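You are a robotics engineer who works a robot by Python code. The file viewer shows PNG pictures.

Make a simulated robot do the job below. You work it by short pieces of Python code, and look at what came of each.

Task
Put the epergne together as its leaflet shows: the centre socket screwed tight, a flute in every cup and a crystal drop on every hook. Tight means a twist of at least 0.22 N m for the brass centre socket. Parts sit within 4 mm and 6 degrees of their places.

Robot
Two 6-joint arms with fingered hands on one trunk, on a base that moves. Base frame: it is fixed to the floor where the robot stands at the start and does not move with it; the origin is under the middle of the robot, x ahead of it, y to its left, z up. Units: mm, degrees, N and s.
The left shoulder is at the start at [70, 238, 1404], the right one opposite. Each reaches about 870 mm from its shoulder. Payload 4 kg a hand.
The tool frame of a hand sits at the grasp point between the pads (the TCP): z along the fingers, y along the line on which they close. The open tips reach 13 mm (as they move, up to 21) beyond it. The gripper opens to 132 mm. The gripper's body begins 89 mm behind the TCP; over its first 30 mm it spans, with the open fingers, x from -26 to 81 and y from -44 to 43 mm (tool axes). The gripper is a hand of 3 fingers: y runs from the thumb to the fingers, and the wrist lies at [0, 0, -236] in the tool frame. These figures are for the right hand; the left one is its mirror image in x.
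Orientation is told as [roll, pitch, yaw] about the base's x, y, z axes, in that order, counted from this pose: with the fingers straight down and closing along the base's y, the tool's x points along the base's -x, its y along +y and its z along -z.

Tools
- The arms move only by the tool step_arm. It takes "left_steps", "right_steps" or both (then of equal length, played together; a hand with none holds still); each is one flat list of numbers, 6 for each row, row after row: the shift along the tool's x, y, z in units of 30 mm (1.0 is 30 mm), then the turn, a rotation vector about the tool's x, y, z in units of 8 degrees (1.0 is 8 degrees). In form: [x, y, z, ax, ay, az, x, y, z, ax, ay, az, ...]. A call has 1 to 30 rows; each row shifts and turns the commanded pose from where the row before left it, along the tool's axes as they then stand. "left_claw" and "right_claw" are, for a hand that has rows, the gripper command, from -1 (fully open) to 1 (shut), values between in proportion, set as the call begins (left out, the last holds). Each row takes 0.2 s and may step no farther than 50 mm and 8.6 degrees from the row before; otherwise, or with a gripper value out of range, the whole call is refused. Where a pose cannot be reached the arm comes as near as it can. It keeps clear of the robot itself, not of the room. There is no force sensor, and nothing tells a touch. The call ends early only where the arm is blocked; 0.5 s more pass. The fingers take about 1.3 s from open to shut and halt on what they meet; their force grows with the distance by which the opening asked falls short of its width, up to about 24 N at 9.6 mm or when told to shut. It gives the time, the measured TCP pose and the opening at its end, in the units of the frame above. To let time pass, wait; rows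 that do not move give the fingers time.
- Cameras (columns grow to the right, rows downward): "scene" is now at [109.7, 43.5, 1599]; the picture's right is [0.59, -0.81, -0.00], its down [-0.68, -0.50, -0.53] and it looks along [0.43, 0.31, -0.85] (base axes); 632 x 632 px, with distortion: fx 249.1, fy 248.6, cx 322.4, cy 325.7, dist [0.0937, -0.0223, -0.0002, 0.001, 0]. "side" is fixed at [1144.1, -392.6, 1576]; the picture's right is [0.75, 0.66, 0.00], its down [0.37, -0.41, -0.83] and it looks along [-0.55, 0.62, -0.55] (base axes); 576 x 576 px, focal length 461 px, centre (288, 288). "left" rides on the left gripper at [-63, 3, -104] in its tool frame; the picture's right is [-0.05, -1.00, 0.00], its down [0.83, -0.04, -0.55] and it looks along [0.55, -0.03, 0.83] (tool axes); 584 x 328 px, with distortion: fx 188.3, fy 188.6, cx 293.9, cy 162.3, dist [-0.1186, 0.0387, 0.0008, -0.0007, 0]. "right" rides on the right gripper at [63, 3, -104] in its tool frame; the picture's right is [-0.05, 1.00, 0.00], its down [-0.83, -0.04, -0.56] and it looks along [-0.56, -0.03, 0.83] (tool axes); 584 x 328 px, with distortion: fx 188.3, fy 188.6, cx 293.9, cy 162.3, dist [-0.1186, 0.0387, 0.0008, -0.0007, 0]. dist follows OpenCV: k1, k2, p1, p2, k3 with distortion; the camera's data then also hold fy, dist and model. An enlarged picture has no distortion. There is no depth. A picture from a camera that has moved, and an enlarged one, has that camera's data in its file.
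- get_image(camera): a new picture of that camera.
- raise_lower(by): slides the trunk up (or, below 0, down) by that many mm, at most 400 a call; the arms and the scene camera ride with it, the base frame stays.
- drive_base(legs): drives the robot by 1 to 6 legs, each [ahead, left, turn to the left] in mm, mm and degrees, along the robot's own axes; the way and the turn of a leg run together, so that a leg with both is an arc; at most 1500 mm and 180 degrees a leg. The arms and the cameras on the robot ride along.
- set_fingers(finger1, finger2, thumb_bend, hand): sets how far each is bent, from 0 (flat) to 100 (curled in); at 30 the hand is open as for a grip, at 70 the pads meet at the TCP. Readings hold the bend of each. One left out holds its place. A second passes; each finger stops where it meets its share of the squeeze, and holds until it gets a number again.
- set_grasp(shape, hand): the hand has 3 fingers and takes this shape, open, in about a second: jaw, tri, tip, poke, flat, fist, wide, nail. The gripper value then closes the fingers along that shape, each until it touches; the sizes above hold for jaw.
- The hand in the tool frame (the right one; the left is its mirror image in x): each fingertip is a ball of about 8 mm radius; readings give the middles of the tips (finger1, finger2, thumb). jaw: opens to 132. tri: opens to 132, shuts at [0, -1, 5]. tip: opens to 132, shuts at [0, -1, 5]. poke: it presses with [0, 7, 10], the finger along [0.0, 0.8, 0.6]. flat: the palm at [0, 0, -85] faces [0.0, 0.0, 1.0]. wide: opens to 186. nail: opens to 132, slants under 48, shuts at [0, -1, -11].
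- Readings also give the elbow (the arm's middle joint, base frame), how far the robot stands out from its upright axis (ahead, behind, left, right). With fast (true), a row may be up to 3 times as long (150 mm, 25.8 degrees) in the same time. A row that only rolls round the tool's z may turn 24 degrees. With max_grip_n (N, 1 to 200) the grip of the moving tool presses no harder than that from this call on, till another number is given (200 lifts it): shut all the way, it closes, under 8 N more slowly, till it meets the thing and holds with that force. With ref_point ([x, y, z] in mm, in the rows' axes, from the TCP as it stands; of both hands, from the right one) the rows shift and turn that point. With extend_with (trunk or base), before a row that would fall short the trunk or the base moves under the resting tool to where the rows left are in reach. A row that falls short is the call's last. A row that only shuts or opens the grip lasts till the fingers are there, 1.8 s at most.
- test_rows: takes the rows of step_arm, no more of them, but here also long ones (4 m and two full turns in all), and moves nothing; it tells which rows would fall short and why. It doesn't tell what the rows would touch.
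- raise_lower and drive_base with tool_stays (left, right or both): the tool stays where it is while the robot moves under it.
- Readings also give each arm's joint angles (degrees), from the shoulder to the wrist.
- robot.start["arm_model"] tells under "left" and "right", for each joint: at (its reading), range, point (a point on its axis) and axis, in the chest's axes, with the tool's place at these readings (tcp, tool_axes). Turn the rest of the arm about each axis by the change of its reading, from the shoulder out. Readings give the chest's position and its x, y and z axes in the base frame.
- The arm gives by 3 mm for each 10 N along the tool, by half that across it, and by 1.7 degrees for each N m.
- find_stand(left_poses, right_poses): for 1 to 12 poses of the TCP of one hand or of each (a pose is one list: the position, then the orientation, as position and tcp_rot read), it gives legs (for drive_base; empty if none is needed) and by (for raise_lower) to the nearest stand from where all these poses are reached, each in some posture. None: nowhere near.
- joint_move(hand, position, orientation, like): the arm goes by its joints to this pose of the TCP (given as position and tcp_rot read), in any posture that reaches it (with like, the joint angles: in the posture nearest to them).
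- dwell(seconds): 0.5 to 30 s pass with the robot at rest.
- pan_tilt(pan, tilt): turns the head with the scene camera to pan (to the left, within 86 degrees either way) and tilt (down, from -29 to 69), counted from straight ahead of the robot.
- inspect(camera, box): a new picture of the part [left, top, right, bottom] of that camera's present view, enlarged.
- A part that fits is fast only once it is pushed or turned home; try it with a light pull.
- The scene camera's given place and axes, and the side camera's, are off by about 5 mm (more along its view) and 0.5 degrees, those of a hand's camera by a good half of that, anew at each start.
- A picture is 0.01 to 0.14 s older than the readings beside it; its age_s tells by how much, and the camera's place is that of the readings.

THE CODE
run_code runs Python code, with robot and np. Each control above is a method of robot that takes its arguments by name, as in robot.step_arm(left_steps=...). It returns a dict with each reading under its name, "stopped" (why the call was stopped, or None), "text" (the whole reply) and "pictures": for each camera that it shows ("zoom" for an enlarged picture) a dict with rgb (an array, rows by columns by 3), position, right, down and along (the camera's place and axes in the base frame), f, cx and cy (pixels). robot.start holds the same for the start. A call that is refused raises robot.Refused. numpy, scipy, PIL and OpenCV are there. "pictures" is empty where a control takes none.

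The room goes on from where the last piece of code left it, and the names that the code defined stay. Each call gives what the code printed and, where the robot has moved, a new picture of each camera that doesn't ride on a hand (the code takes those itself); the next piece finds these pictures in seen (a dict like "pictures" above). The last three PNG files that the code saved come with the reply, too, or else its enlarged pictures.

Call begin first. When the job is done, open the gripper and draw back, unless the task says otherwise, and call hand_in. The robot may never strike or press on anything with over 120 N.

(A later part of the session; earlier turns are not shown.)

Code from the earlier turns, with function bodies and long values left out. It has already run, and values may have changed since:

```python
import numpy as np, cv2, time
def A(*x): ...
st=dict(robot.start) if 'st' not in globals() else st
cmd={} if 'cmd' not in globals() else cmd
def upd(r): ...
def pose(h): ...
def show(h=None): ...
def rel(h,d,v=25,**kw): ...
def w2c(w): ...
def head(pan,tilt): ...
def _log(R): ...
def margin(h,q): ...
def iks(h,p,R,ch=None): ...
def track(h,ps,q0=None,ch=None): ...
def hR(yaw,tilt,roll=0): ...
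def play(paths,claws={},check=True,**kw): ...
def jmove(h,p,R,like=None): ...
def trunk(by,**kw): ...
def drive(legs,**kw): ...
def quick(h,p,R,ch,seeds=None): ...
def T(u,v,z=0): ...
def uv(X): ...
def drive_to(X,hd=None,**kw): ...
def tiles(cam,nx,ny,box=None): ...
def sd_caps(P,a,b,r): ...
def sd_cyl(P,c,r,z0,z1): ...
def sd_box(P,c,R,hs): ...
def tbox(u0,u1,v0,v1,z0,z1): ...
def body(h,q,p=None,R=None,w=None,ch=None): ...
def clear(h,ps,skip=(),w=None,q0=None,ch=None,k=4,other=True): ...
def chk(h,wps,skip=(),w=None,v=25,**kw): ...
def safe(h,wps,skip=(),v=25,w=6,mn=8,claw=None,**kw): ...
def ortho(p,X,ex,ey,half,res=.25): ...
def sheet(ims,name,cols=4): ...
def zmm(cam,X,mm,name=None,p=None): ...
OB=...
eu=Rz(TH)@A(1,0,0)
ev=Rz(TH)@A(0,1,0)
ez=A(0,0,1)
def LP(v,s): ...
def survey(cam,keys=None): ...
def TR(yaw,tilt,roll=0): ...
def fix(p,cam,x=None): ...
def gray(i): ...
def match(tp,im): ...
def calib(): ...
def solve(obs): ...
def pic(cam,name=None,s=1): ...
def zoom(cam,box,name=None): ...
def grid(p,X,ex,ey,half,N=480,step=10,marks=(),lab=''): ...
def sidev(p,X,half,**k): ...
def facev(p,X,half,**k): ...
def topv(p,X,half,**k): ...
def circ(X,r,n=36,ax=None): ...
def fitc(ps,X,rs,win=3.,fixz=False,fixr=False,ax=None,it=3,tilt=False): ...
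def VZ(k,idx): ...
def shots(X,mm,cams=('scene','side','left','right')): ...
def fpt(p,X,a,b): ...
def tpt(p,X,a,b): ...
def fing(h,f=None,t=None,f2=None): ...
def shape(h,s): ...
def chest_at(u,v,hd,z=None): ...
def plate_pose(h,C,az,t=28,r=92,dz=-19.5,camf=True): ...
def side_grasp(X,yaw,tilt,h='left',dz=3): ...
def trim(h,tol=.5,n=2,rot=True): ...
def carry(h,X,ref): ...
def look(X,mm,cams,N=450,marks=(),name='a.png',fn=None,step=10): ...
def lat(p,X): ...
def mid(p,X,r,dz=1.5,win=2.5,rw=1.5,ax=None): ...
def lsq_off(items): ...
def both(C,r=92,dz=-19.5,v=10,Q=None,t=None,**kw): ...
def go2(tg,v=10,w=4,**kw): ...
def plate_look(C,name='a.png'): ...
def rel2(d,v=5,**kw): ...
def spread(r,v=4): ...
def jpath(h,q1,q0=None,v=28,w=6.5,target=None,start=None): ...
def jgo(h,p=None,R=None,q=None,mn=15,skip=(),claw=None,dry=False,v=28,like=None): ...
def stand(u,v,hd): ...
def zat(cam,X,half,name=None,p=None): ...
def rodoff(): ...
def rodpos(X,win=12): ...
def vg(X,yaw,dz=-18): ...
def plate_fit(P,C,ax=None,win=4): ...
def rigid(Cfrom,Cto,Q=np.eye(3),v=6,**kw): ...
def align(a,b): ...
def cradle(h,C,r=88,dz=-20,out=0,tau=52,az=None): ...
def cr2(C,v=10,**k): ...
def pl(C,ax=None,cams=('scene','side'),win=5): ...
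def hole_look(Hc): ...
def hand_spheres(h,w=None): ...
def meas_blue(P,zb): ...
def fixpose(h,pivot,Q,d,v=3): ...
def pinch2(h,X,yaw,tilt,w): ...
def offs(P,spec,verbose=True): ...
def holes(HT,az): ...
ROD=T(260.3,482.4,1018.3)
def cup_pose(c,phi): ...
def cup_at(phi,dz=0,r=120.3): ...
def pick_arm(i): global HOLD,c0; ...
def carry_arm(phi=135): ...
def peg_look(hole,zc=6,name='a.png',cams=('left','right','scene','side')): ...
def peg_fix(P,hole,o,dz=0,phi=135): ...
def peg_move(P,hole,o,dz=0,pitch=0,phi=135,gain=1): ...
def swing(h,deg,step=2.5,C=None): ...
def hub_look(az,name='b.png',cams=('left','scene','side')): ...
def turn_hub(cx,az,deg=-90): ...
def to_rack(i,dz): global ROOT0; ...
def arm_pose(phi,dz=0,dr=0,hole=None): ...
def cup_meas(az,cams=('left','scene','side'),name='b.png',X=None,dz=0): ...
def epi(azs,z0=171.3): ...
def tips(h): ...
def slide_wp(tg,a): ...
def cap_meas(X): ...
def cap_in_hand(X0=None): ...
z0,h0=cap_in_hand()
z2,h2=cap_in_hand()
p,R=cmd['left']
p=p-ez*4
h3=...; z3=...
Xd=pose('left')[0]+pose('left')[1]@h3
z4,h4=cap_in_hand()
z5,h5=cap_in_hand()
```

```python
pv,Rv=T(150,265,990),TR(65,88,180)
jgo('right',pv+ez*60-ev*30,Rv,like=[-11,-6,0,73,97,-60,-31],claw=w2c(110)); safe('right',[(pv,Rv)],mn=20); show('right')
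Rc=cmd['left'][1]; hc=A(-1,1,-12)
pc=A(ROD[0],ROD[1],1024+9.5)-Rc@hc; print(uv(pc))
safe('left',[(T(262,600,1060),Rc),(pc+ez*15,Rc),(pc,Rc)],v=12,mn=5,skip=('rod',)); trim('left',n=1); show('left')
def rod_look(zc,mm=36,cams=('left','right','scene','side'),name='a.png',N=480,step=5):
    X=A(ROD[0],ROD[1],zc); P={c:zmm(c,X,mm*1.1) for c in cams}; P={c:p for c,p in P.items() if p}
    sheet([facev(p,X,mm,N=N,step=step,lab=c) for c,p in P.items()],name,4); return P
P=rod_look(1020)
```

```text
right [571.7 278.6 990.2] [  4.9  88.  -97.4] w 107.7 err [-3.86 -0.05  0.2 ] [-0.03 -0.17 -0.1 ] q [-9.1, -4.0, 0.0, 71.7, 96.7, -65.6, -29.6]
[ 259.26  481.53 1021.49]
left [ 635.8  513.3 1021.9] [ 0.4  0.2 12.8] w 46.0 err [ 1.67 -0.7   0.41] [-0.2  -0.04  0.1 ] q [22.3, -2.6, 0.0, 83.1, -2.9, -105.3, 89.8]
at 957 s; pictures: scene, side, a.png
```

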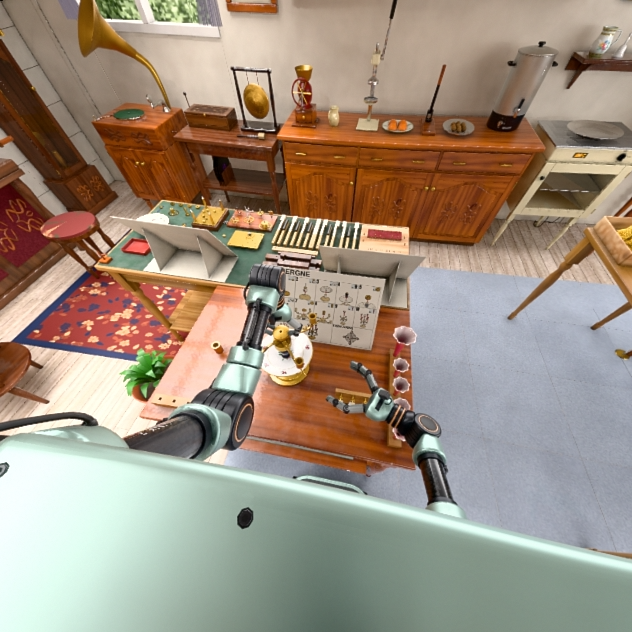

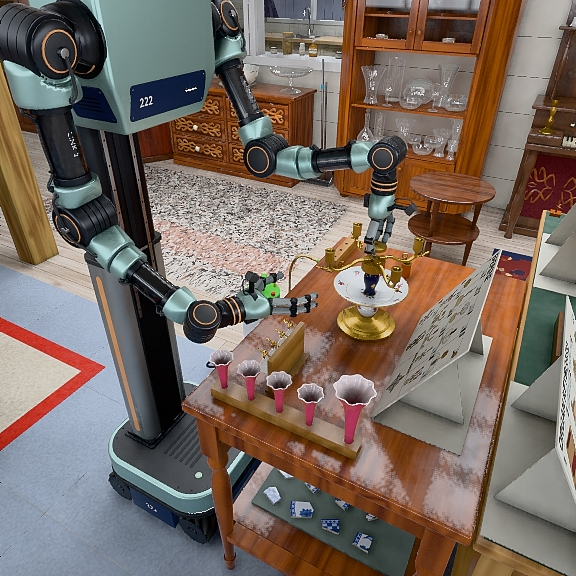

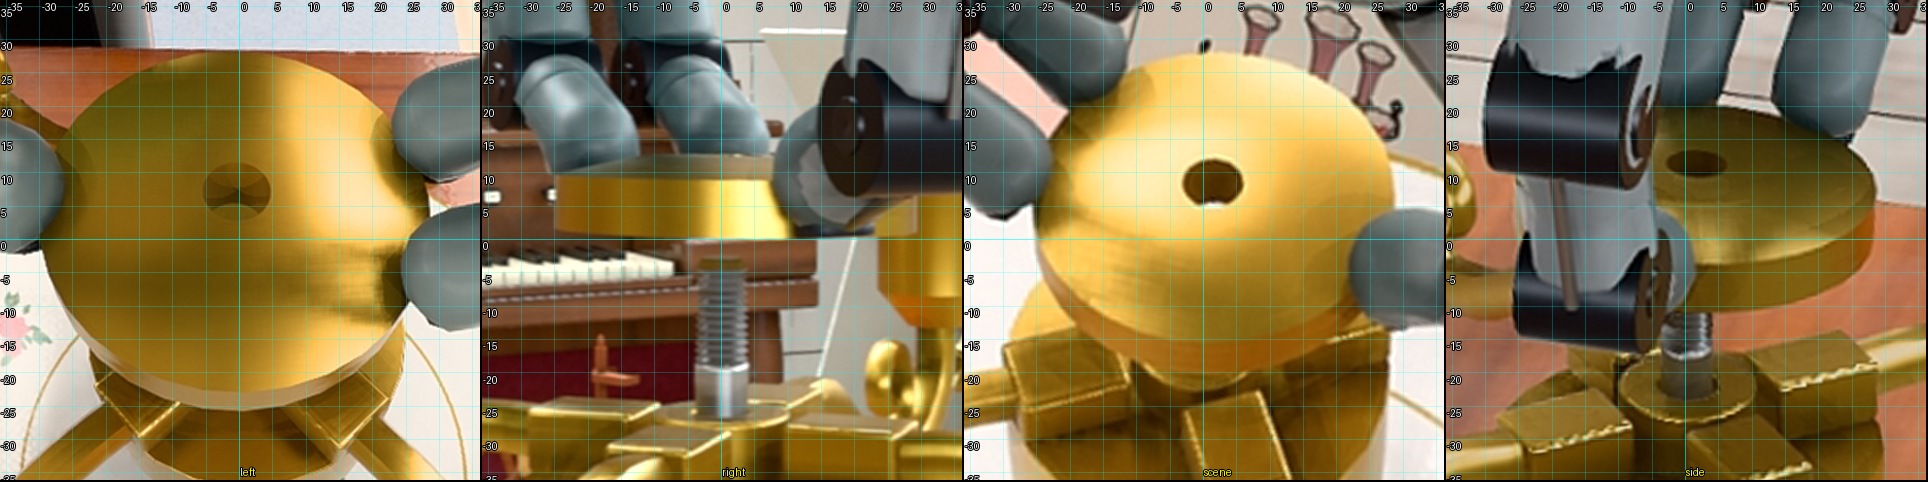

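```python
def rod_move(P,o,dz,gain=1):
    d,e=lsq_off([(lat(P[c],ROD),v_) for c,v_ in o.items()]); print('off uv',d@eu,d@ev,'res',e); rel('left',-d*gain+ez*dz,v=2); show('left')
rod_move(P,{'left':-.7,'right':1.8,'scene':1.8,'side':1.3},-2.5,.95)
P=rod_look(1020)
```

```text
off uv 1.6623360774032414 -0.8754246326427676 res [-0.2   0.08 -0.25  0.05]
left [ 633.7  513.2 1019.4] [ 0.4  0.2 12.8] w 46.0 err [ 1.29 -1.26  0.41] [-0.2  -0.04  0.1 ] q [21.9, -2.5, 0.0, 83.0, -2.8, -104.9, 89.8]
at 958 s; pictures: scene, side, a.png
```

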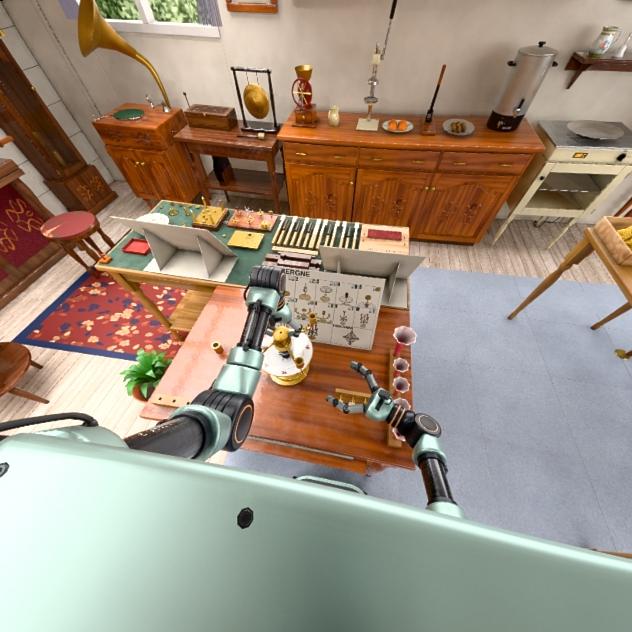

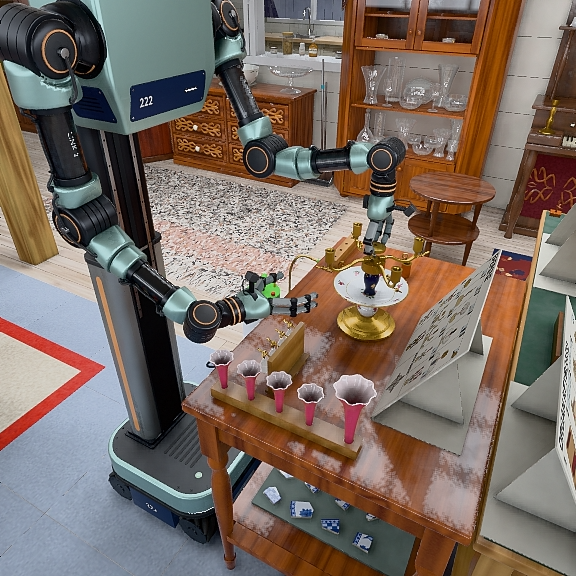

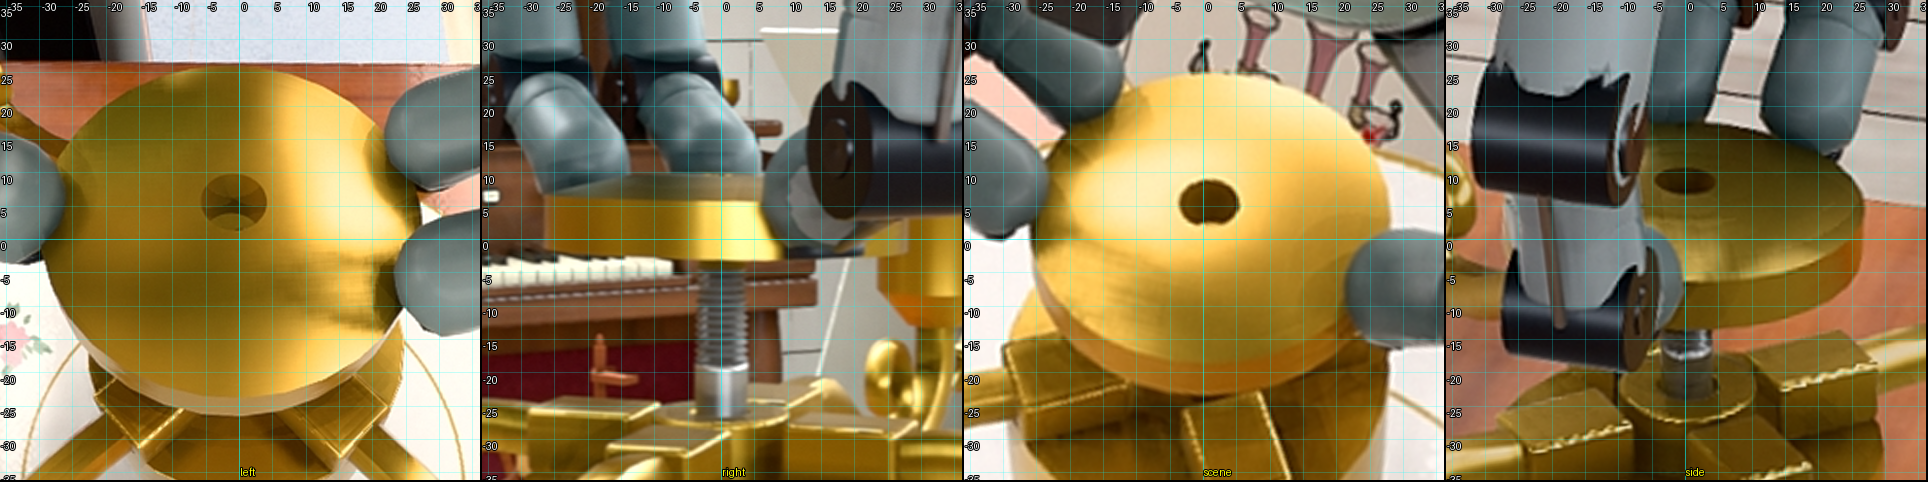

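```python
rod_move(P,{'left':-.9,'right':.2,'scene':1.0,'side':-.5},-.3,1.0)
rel('left',[0,0,-7],v=1.5); show('left')
P=rod_look(1015)
```

```text
off uv -0.19701043247552527 -1.0326852047335218 res [-0.13  0.07 -0.18  0.02]
left [ 633.2  516.2 1018.5] [ 0.4  0.2 12.8] w 46.0 err [ 0.83  0.69 -0.19] [-0.2  -0.04  0.1 ] q [21.9, -2.3, 0.0, 82.9, -2.7, -104.8, 89.8]
left [ 634.1  515.8 1013.6] [ 0.4  0.2 12.7] w 46.0 err [1.73 0.29 1.91] [-0.2  -0.04  0.  ] q [21.6, -2.3, 0.0, 82.3, -2.6, -103.9, 89.8]
at 960 s; pictures: scene, side, a.png
```

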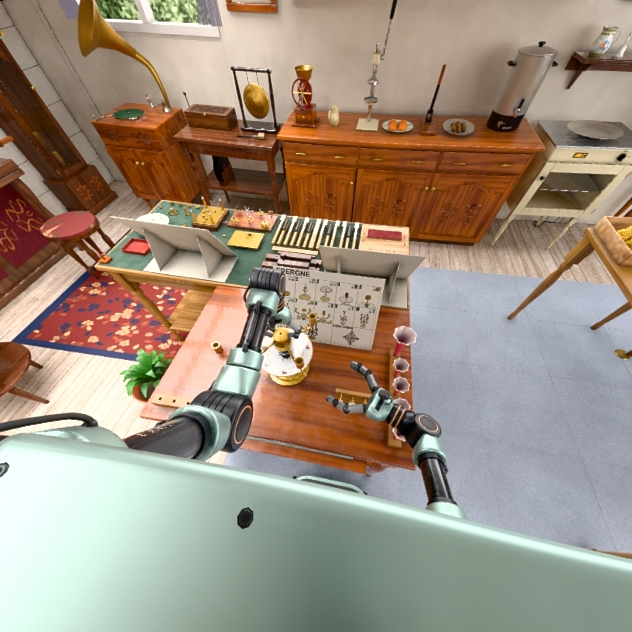

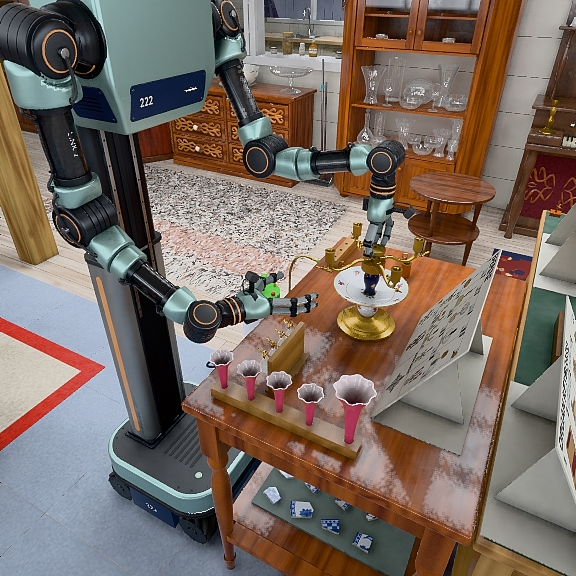

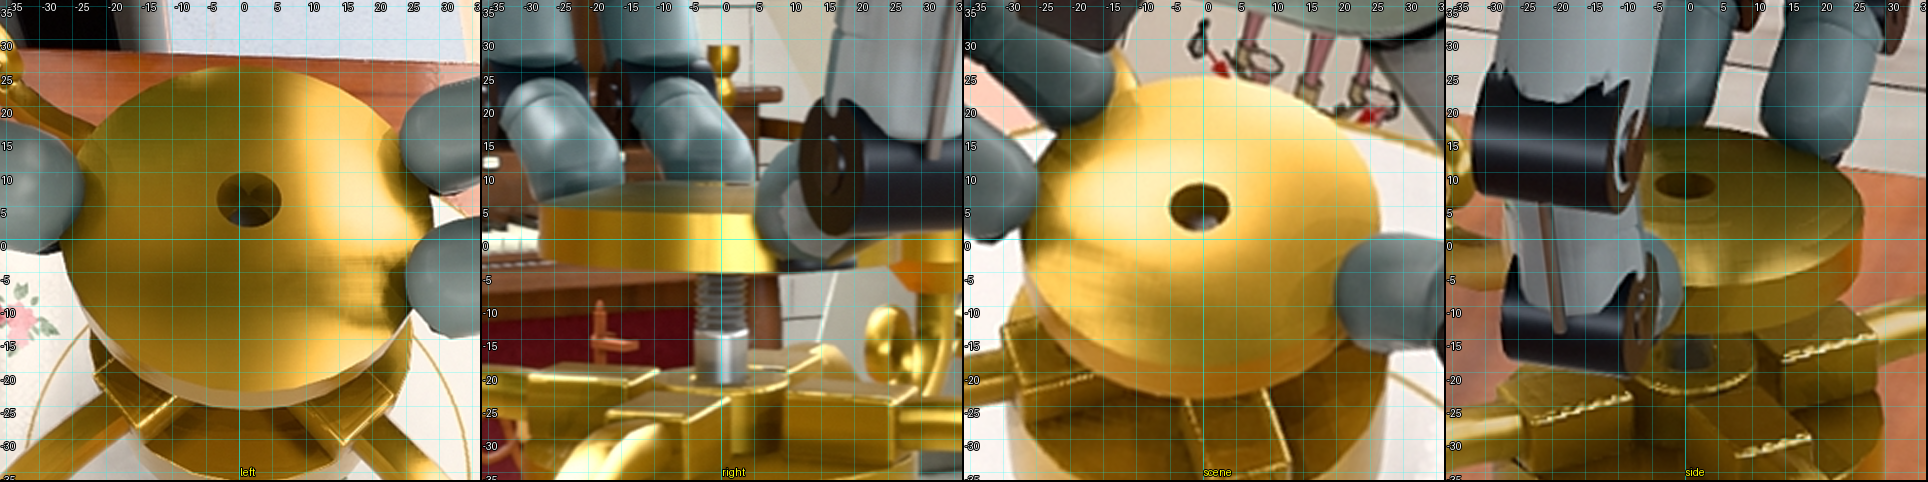

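```python
rel('left',-ev*.2+A(0,0,-17.8),v=2); show('left')
P=rod_look(1000,name='b.png')
```

```text
left [ 634.7  514.8 1001.7] [ 0.6 -0.2 12.7] w 46.0 err [ 2.28 -0.52  7.81] [ 0.09 -0.39 -0.  ] q [21.5, -2.2, 0.0, 80.0, -2.7, -101.4, 90.0]
at 962 s; pictures: scene, side, b.png
```

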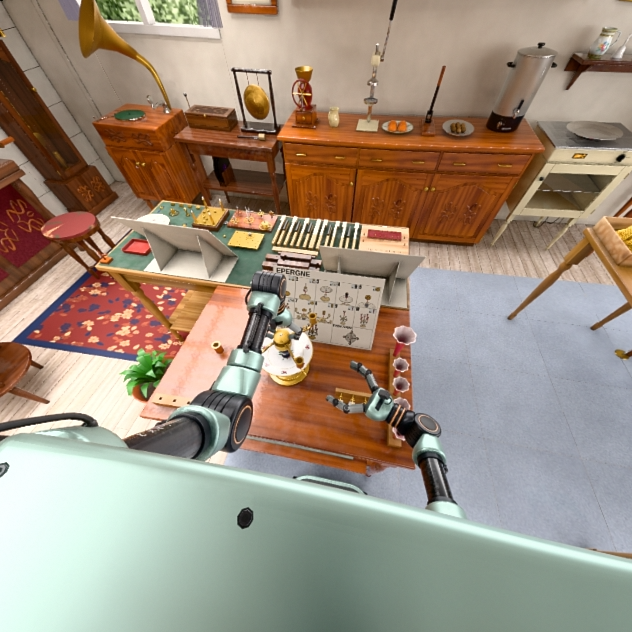

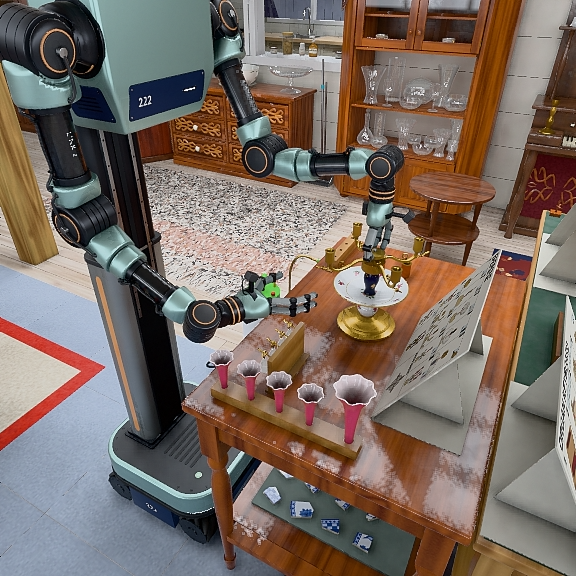

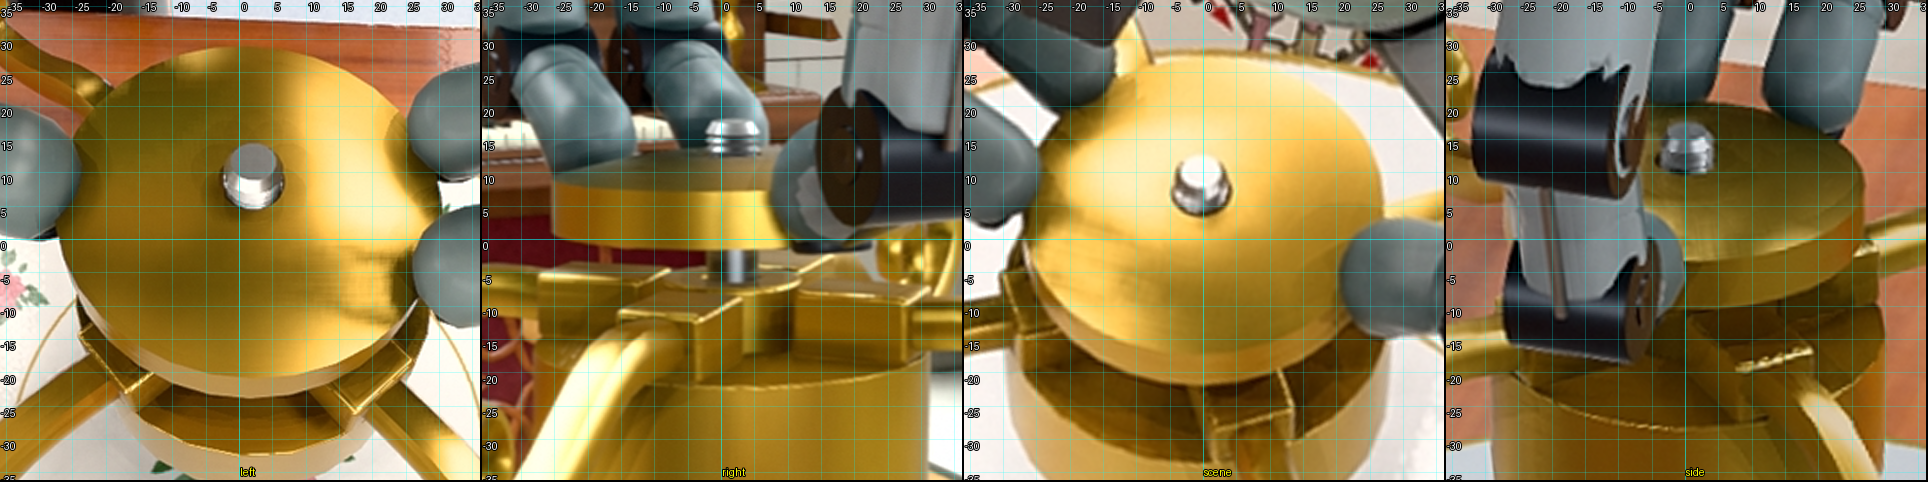

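```python
rel('left',[0,0,6.5],v=3); show('left')
p,R=cmd['left']; ps=[(p+(eu*np.cos(a)+ev*np.sin(a))*.9-ez*min(1.5,k*.3),R) for k,a in enumerate(np.arange(0,2.1*np.pi,np.pi/4))]+[(p-ez*1.5,R)]
play({'left':ps}); show('left')
P=rod_look(1000,name='b.png')
```

```text
left [ 633.9  515.4 1002.3] [ 0.4  0.1 12.8] w 46.0 err [1.48 0.08 1.91] [-0.17 -0.14  0.1 ] q [21.3, -2.3, 0.0, 80.7, -2.6, -102.0, 89.9]
left [ 633.8  515.3 1002.3] [ 0.5  0.1 12.8] w 46.0 err [ 1.38 -0.02  3.41] [-0.08 -0.12  0.1 ] q [21.4, -2.2, 0.0, 80.4, -2.6, -101.8, 89.9]
at 965 s; pictures: scene, side, b.png
```

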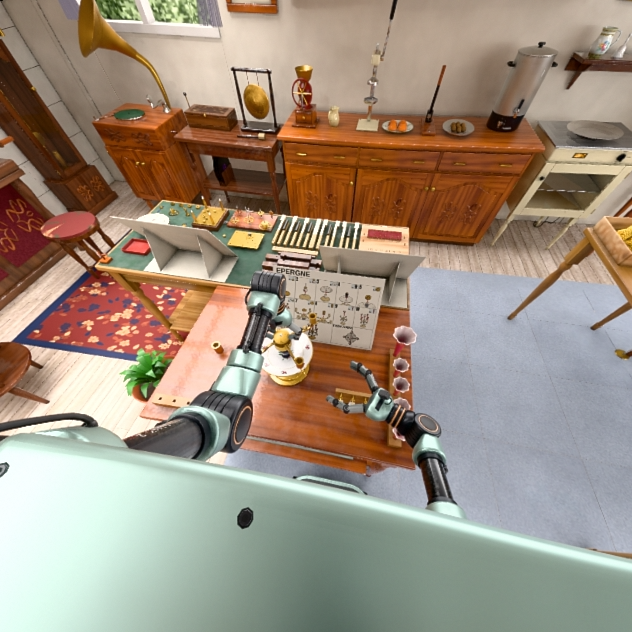

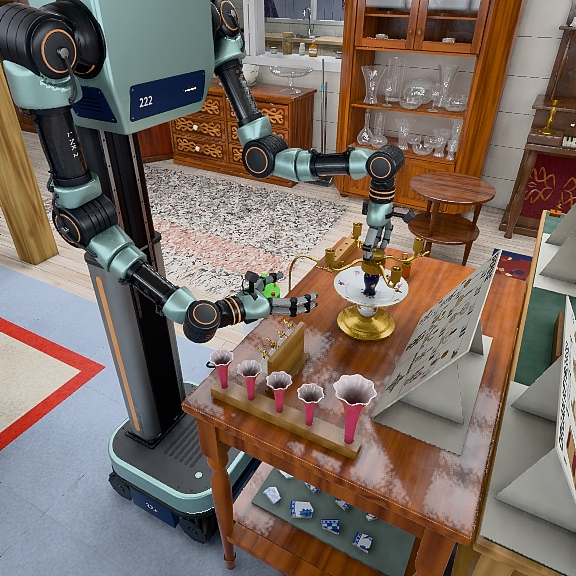

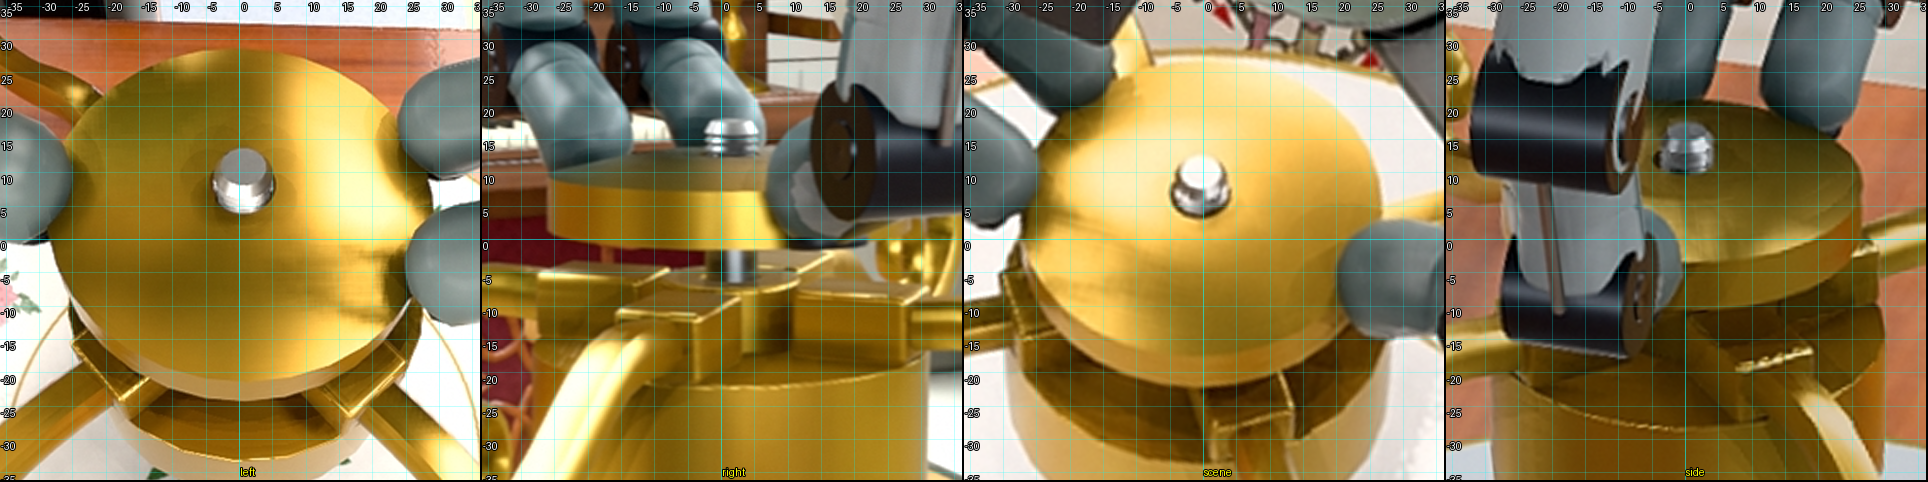

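```python
rel('left',ez*3+eu*1.0-ev*.2,v=1.5); show('left')
P=rod_look(1008,mm=16,step=2,name='a.png')
rel('left',-ez*3.5,v=1); show('left')
P=rod_look(1000,name='b.png')
```

```text
left [ 633.8  515.4 1002.8] [ 0.4  0.2 12.8] w 45.8 err [0.36 0.06 0.91] [-0.2  -0.04  0.1 ] q [21.4, -2.2, 0.0, 80.7, -2.6, -102.2, 89.9]
left [ 634.3  515.2 1002.7] [ 0.4  0.  12.8] w 45.7 err [ 0.86 -0.14  4.31] [-0.15 -0.24  0.1 ] q [21.5, -2.2, 0.0, 80.4, -2.6, -101.8, 89.9]
at 967 s; pictures: scene, side, a.png, b.png
```

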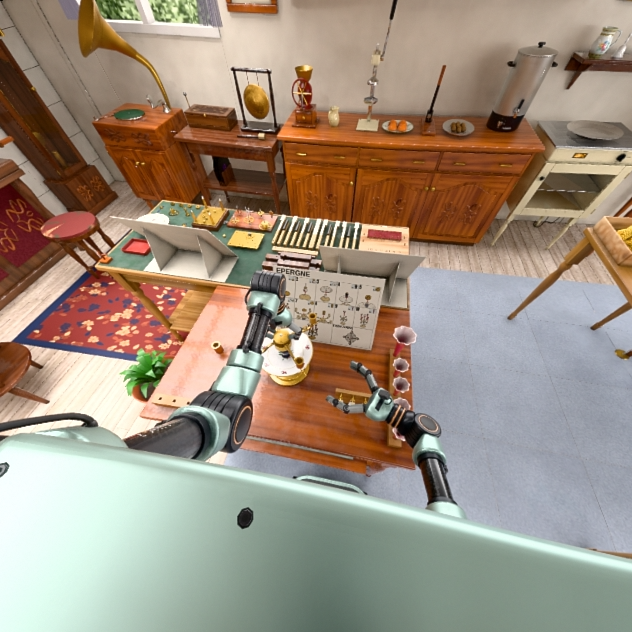

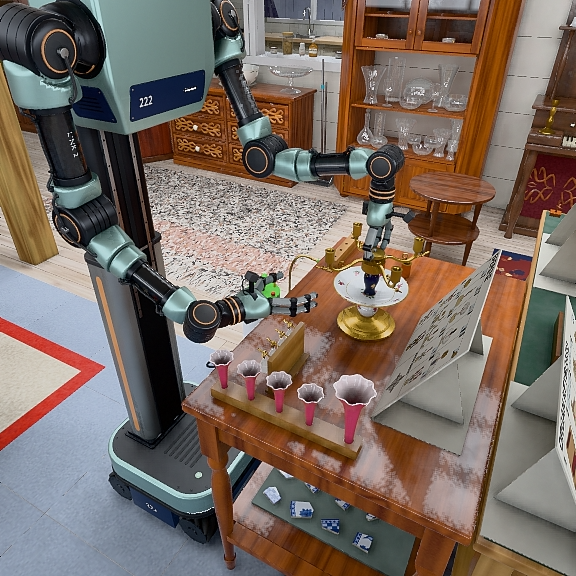

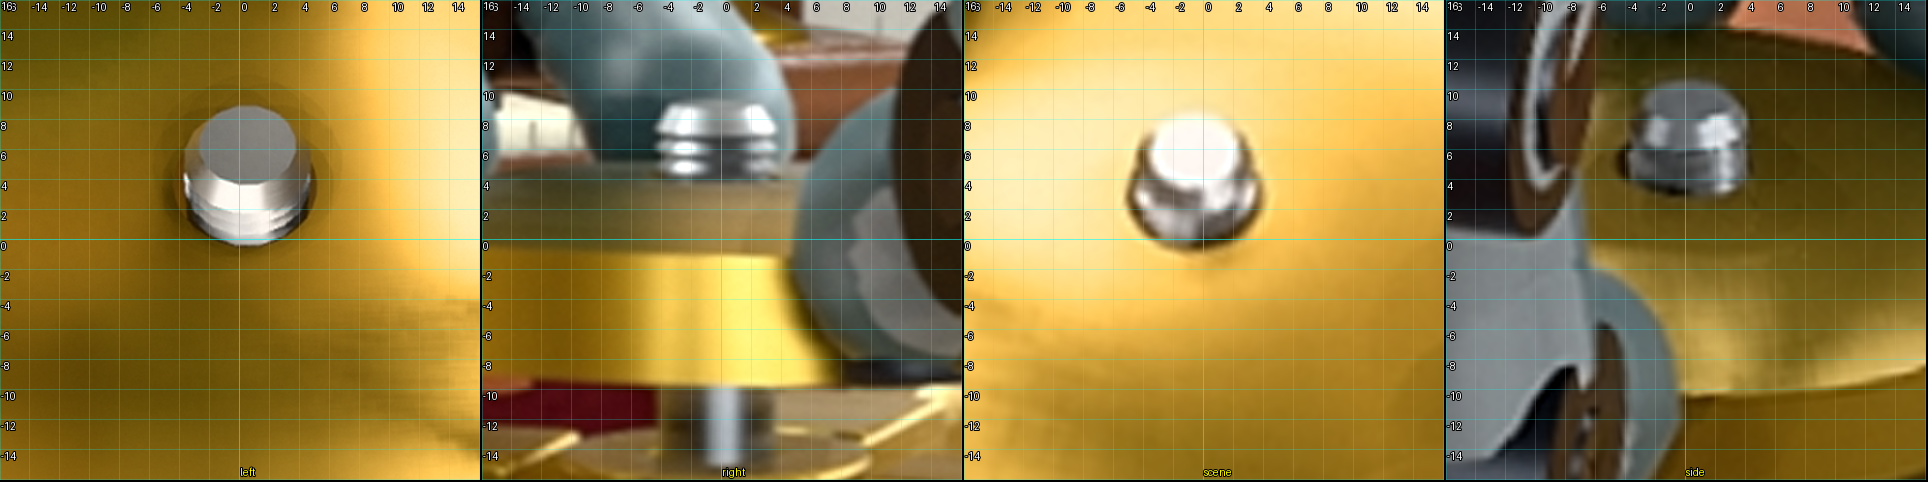

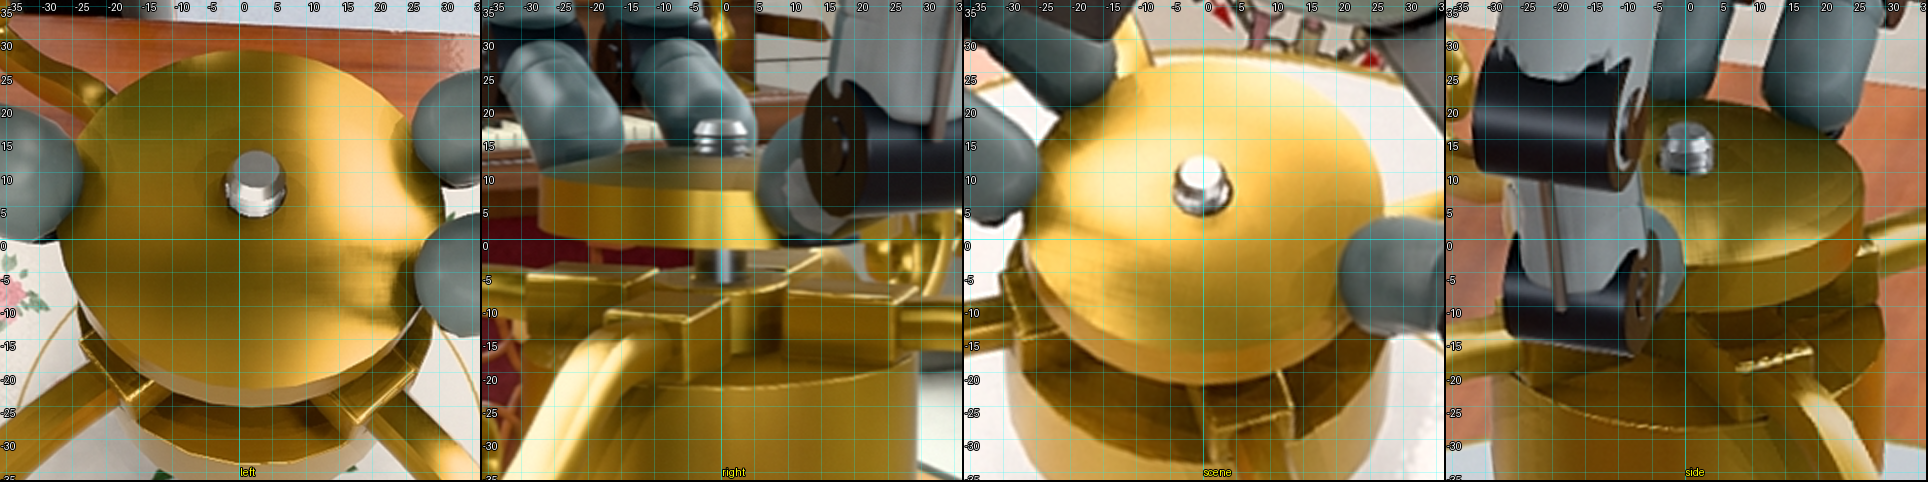

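```python
rel('left',ez*6.5+eu*.4,v=1.5); show('left')
P=rod_look(1010,mm=12,step=2,name='a.png')
```

```text
left [ 634.5  515.  1005.3] [ 0.4  0.2 12.8] w 45.7 err [ 0.67 -0.43  0.41] [-0.2  -0.04  0.1 ] q [21.6, -2.4, 0.0, 80.7, -2.7, -102.4, 89.9]
at 969 s; pictures: scene, side, a.png
```

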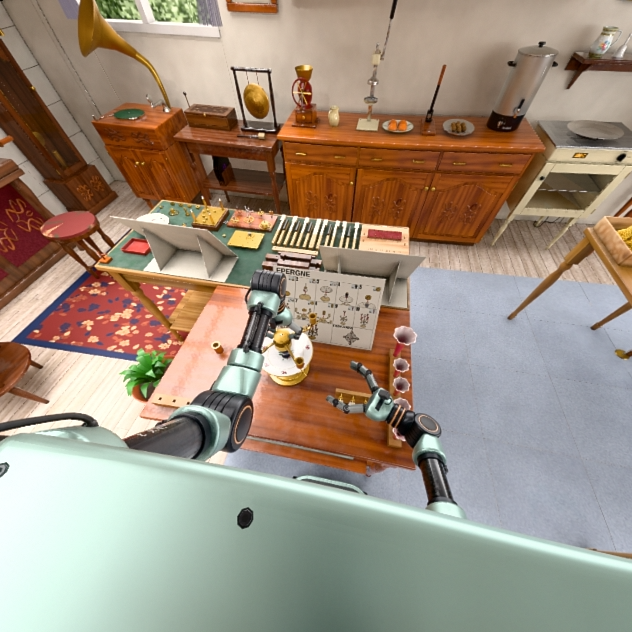

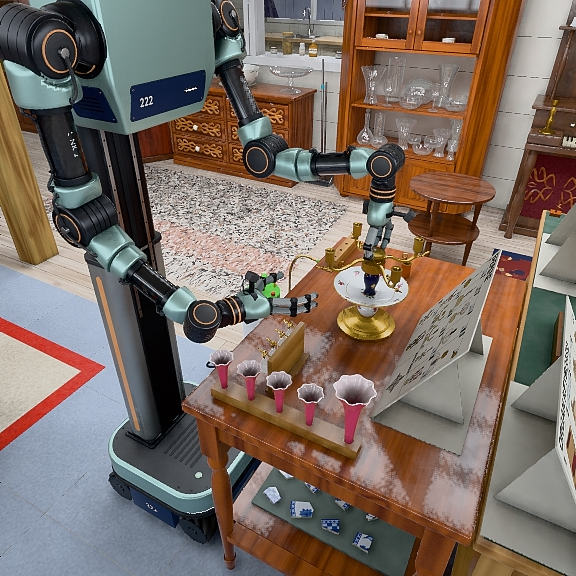

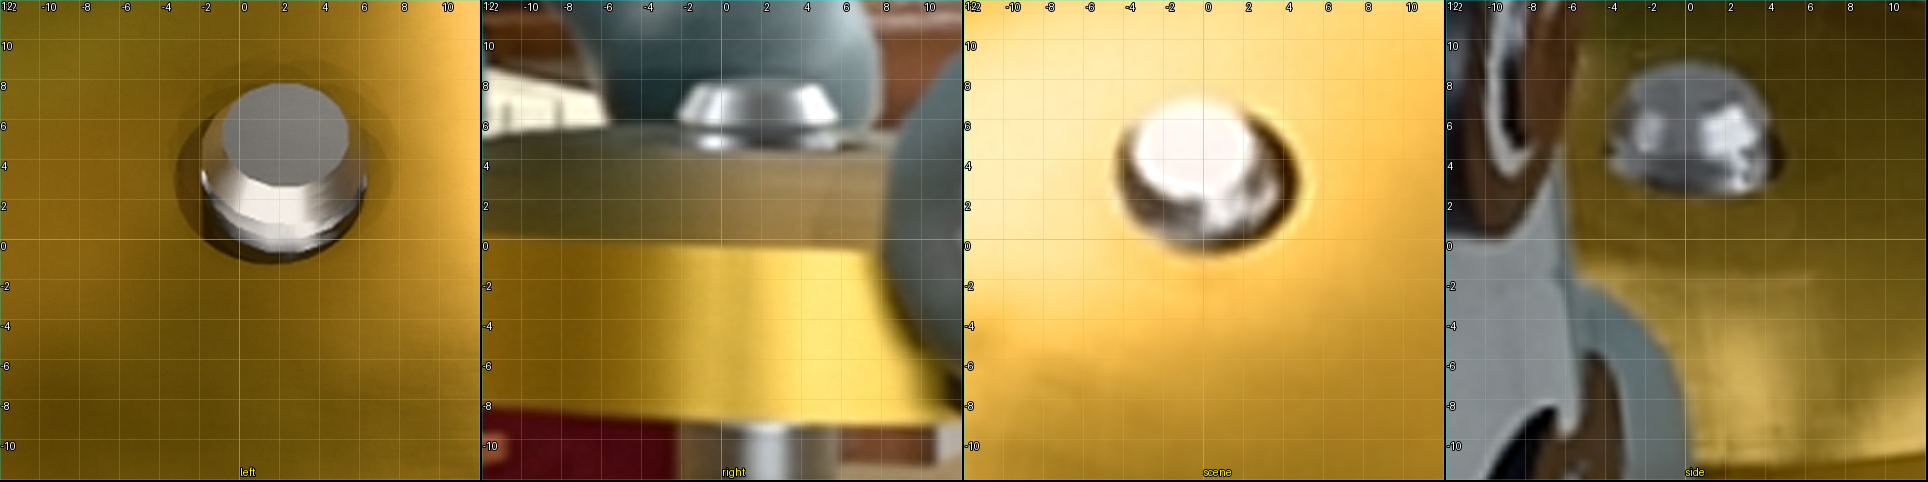

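```python
rel('left',-ez*6,v=1); show('left')
P=rod_look(1000,name='b.png')
```

```text
left [ 634.4  514.  1003.3] [ 0.5  0.  12.8] w 45.7 err [ 0.57 -1.43  4.41] [-0.05 -0.22  0.1 ] q [21.7, -2.3, 0.0, 80.1, -2.6, -101.8, 89.9]
at 970 s; pictures: scene, side, b.png
```

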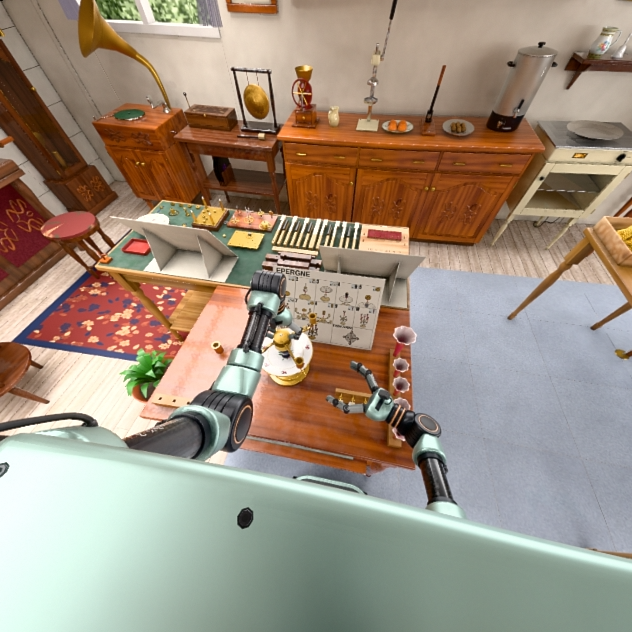

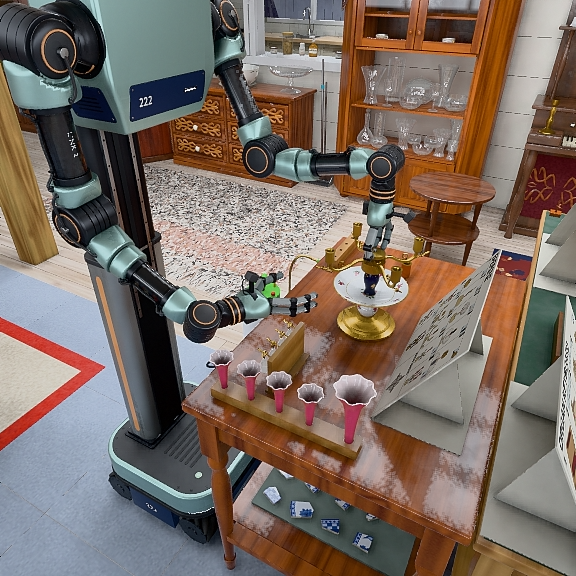

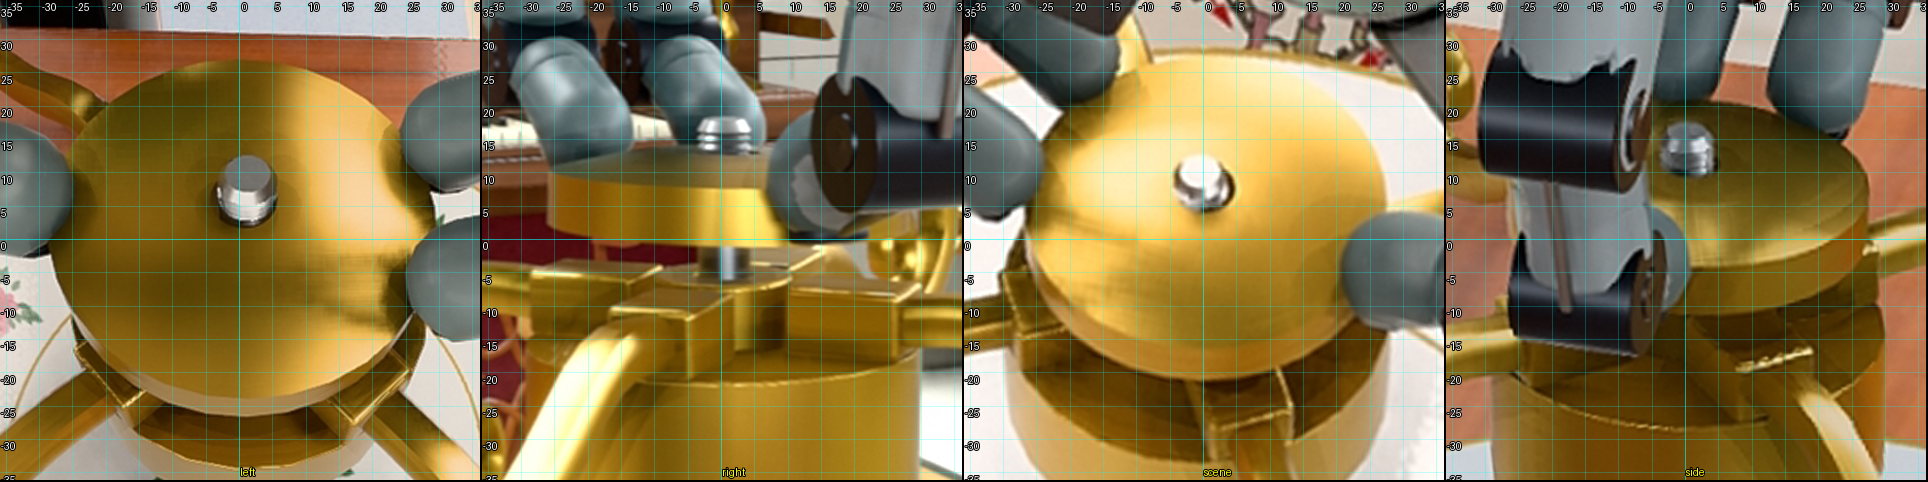

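```python
rel('left',ez*6.5,v=1.5); show('left')
def cap_fit():
    X=A(ROD[0],ROD[1],1012); P={c:zmm(c,X,36) for c in ('left','right','scene','side')}; out={}
    for c in ('left','scene','side'):
        f=fitc([P[c]],X,[27],2.5,it=5,tilt=True,fixr=True); out[c]=f; print(c,uv(f[0])-uv(ROD),f[2],'tilt uv',np.degrees([f[3]@eu,f[3]@ev]))
    f=fitc([P['scene'],P['side']],X,[27],2.5,it=5,tilt=True); print('both',uv(f[0])-uv(ROD),f[1:3],'tilt uv',np.degrees([f[3]@eu,f[3]@ev]))
    sheet([facev(p,X-ez*3,32,N=640,step=4,lab=c,marks=[circ(f[0],27,ax=f[3]),circ(f[0]-f[3]*7.5,27,ax=f[3])]) for c,p in P.items()],'a.png',2); return P,f
P,f=cap_fit()
```

```text
left [ 635.2  515.3 1007.8] [ 0.4  0.2 12.8] w 45.7 err [ 1.37 -0.13  2.41] [-0.2  -0.04  0.1 ] q [21.7, -2.3, 0.0, 80.9, -2.6, -102.6, 89.9]
left [ 0.76 -0.7  -6.66] 0.69 tilt uv [8.23 1.42]
scene [ 2.64  1.16 -9.21] 0.61 tilt uv [1.57 1.28]
side [  3.47 -11.64   0.83] 0.54 tilt uv [1.51 1.11]
both [ 0.54 -0.01 -5.78] (array([26.82]), np.float64(0.5)) tilt uv [1.28 0.58]
at 972 s; pictures: scene, side, a.png
```

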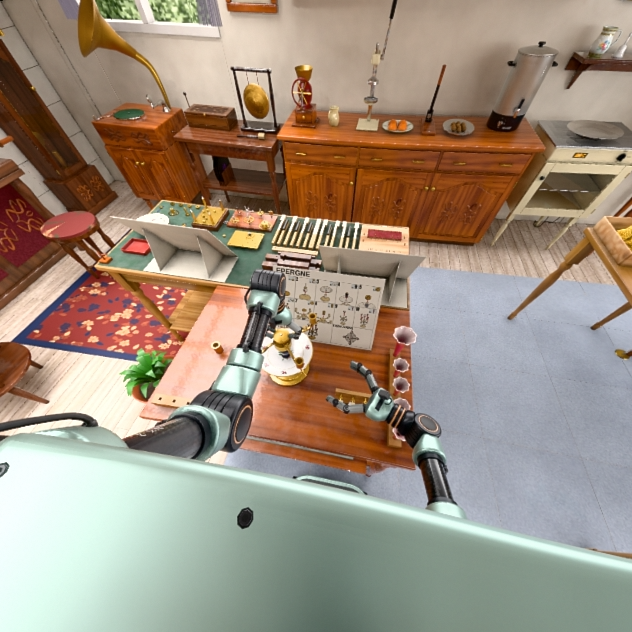

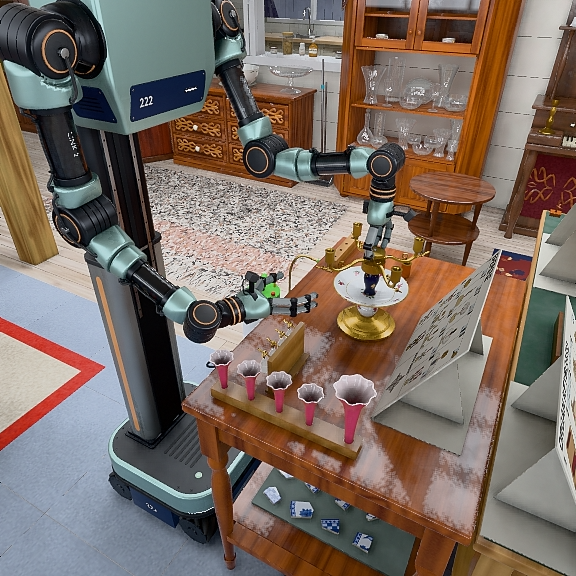

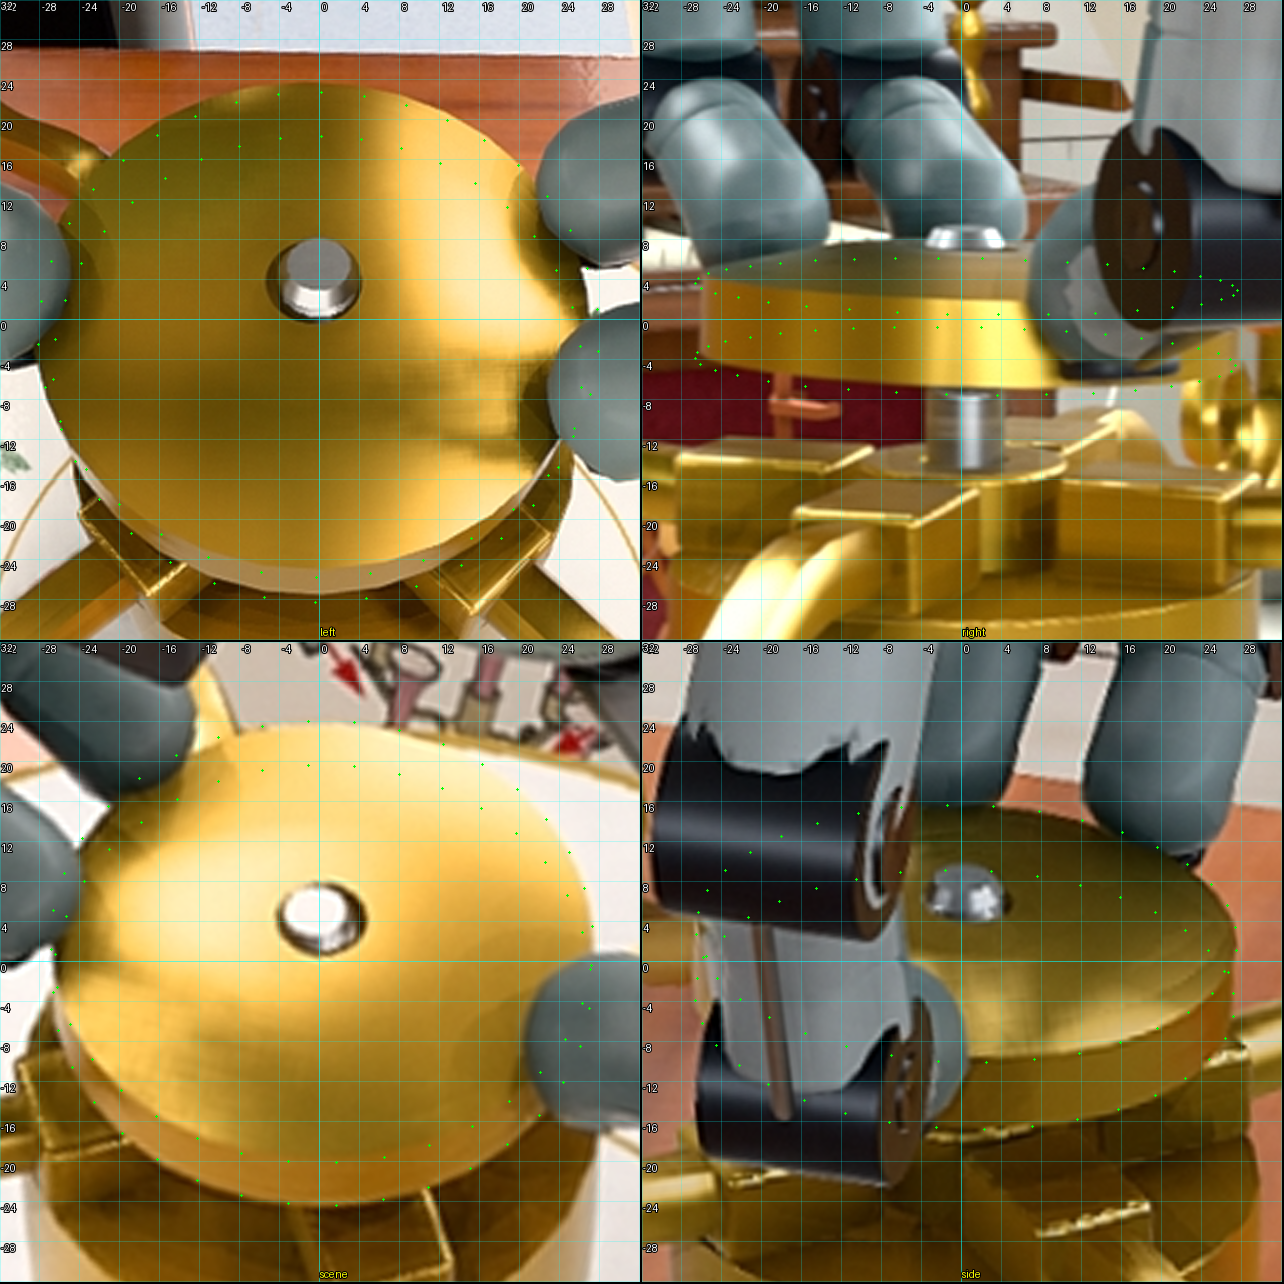

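```python
Q=align(ez+np.radians(1.2)*eu+np.radians(.6)*ev,ez)
fixpose('left',A(ROD[0],ROD[1],1008),Q,-eu*.35+ev*.4-ez*2,v=1); show('left')
P=rod_look(1012,mm=10,step=1,name='a.png')
```

```text
left [ 634.4  515.7 1005.1] [ 1.  -0.9 12.6] w 45.7 err [ 0.96 -0.08  1.72] [-0.22  0.05 -0.1 ] q [20.7, -2.5, 0.0, 82.1, -3.5, -101.8, 89.7]
at 973 s; pictures: scene, side, a.png
```

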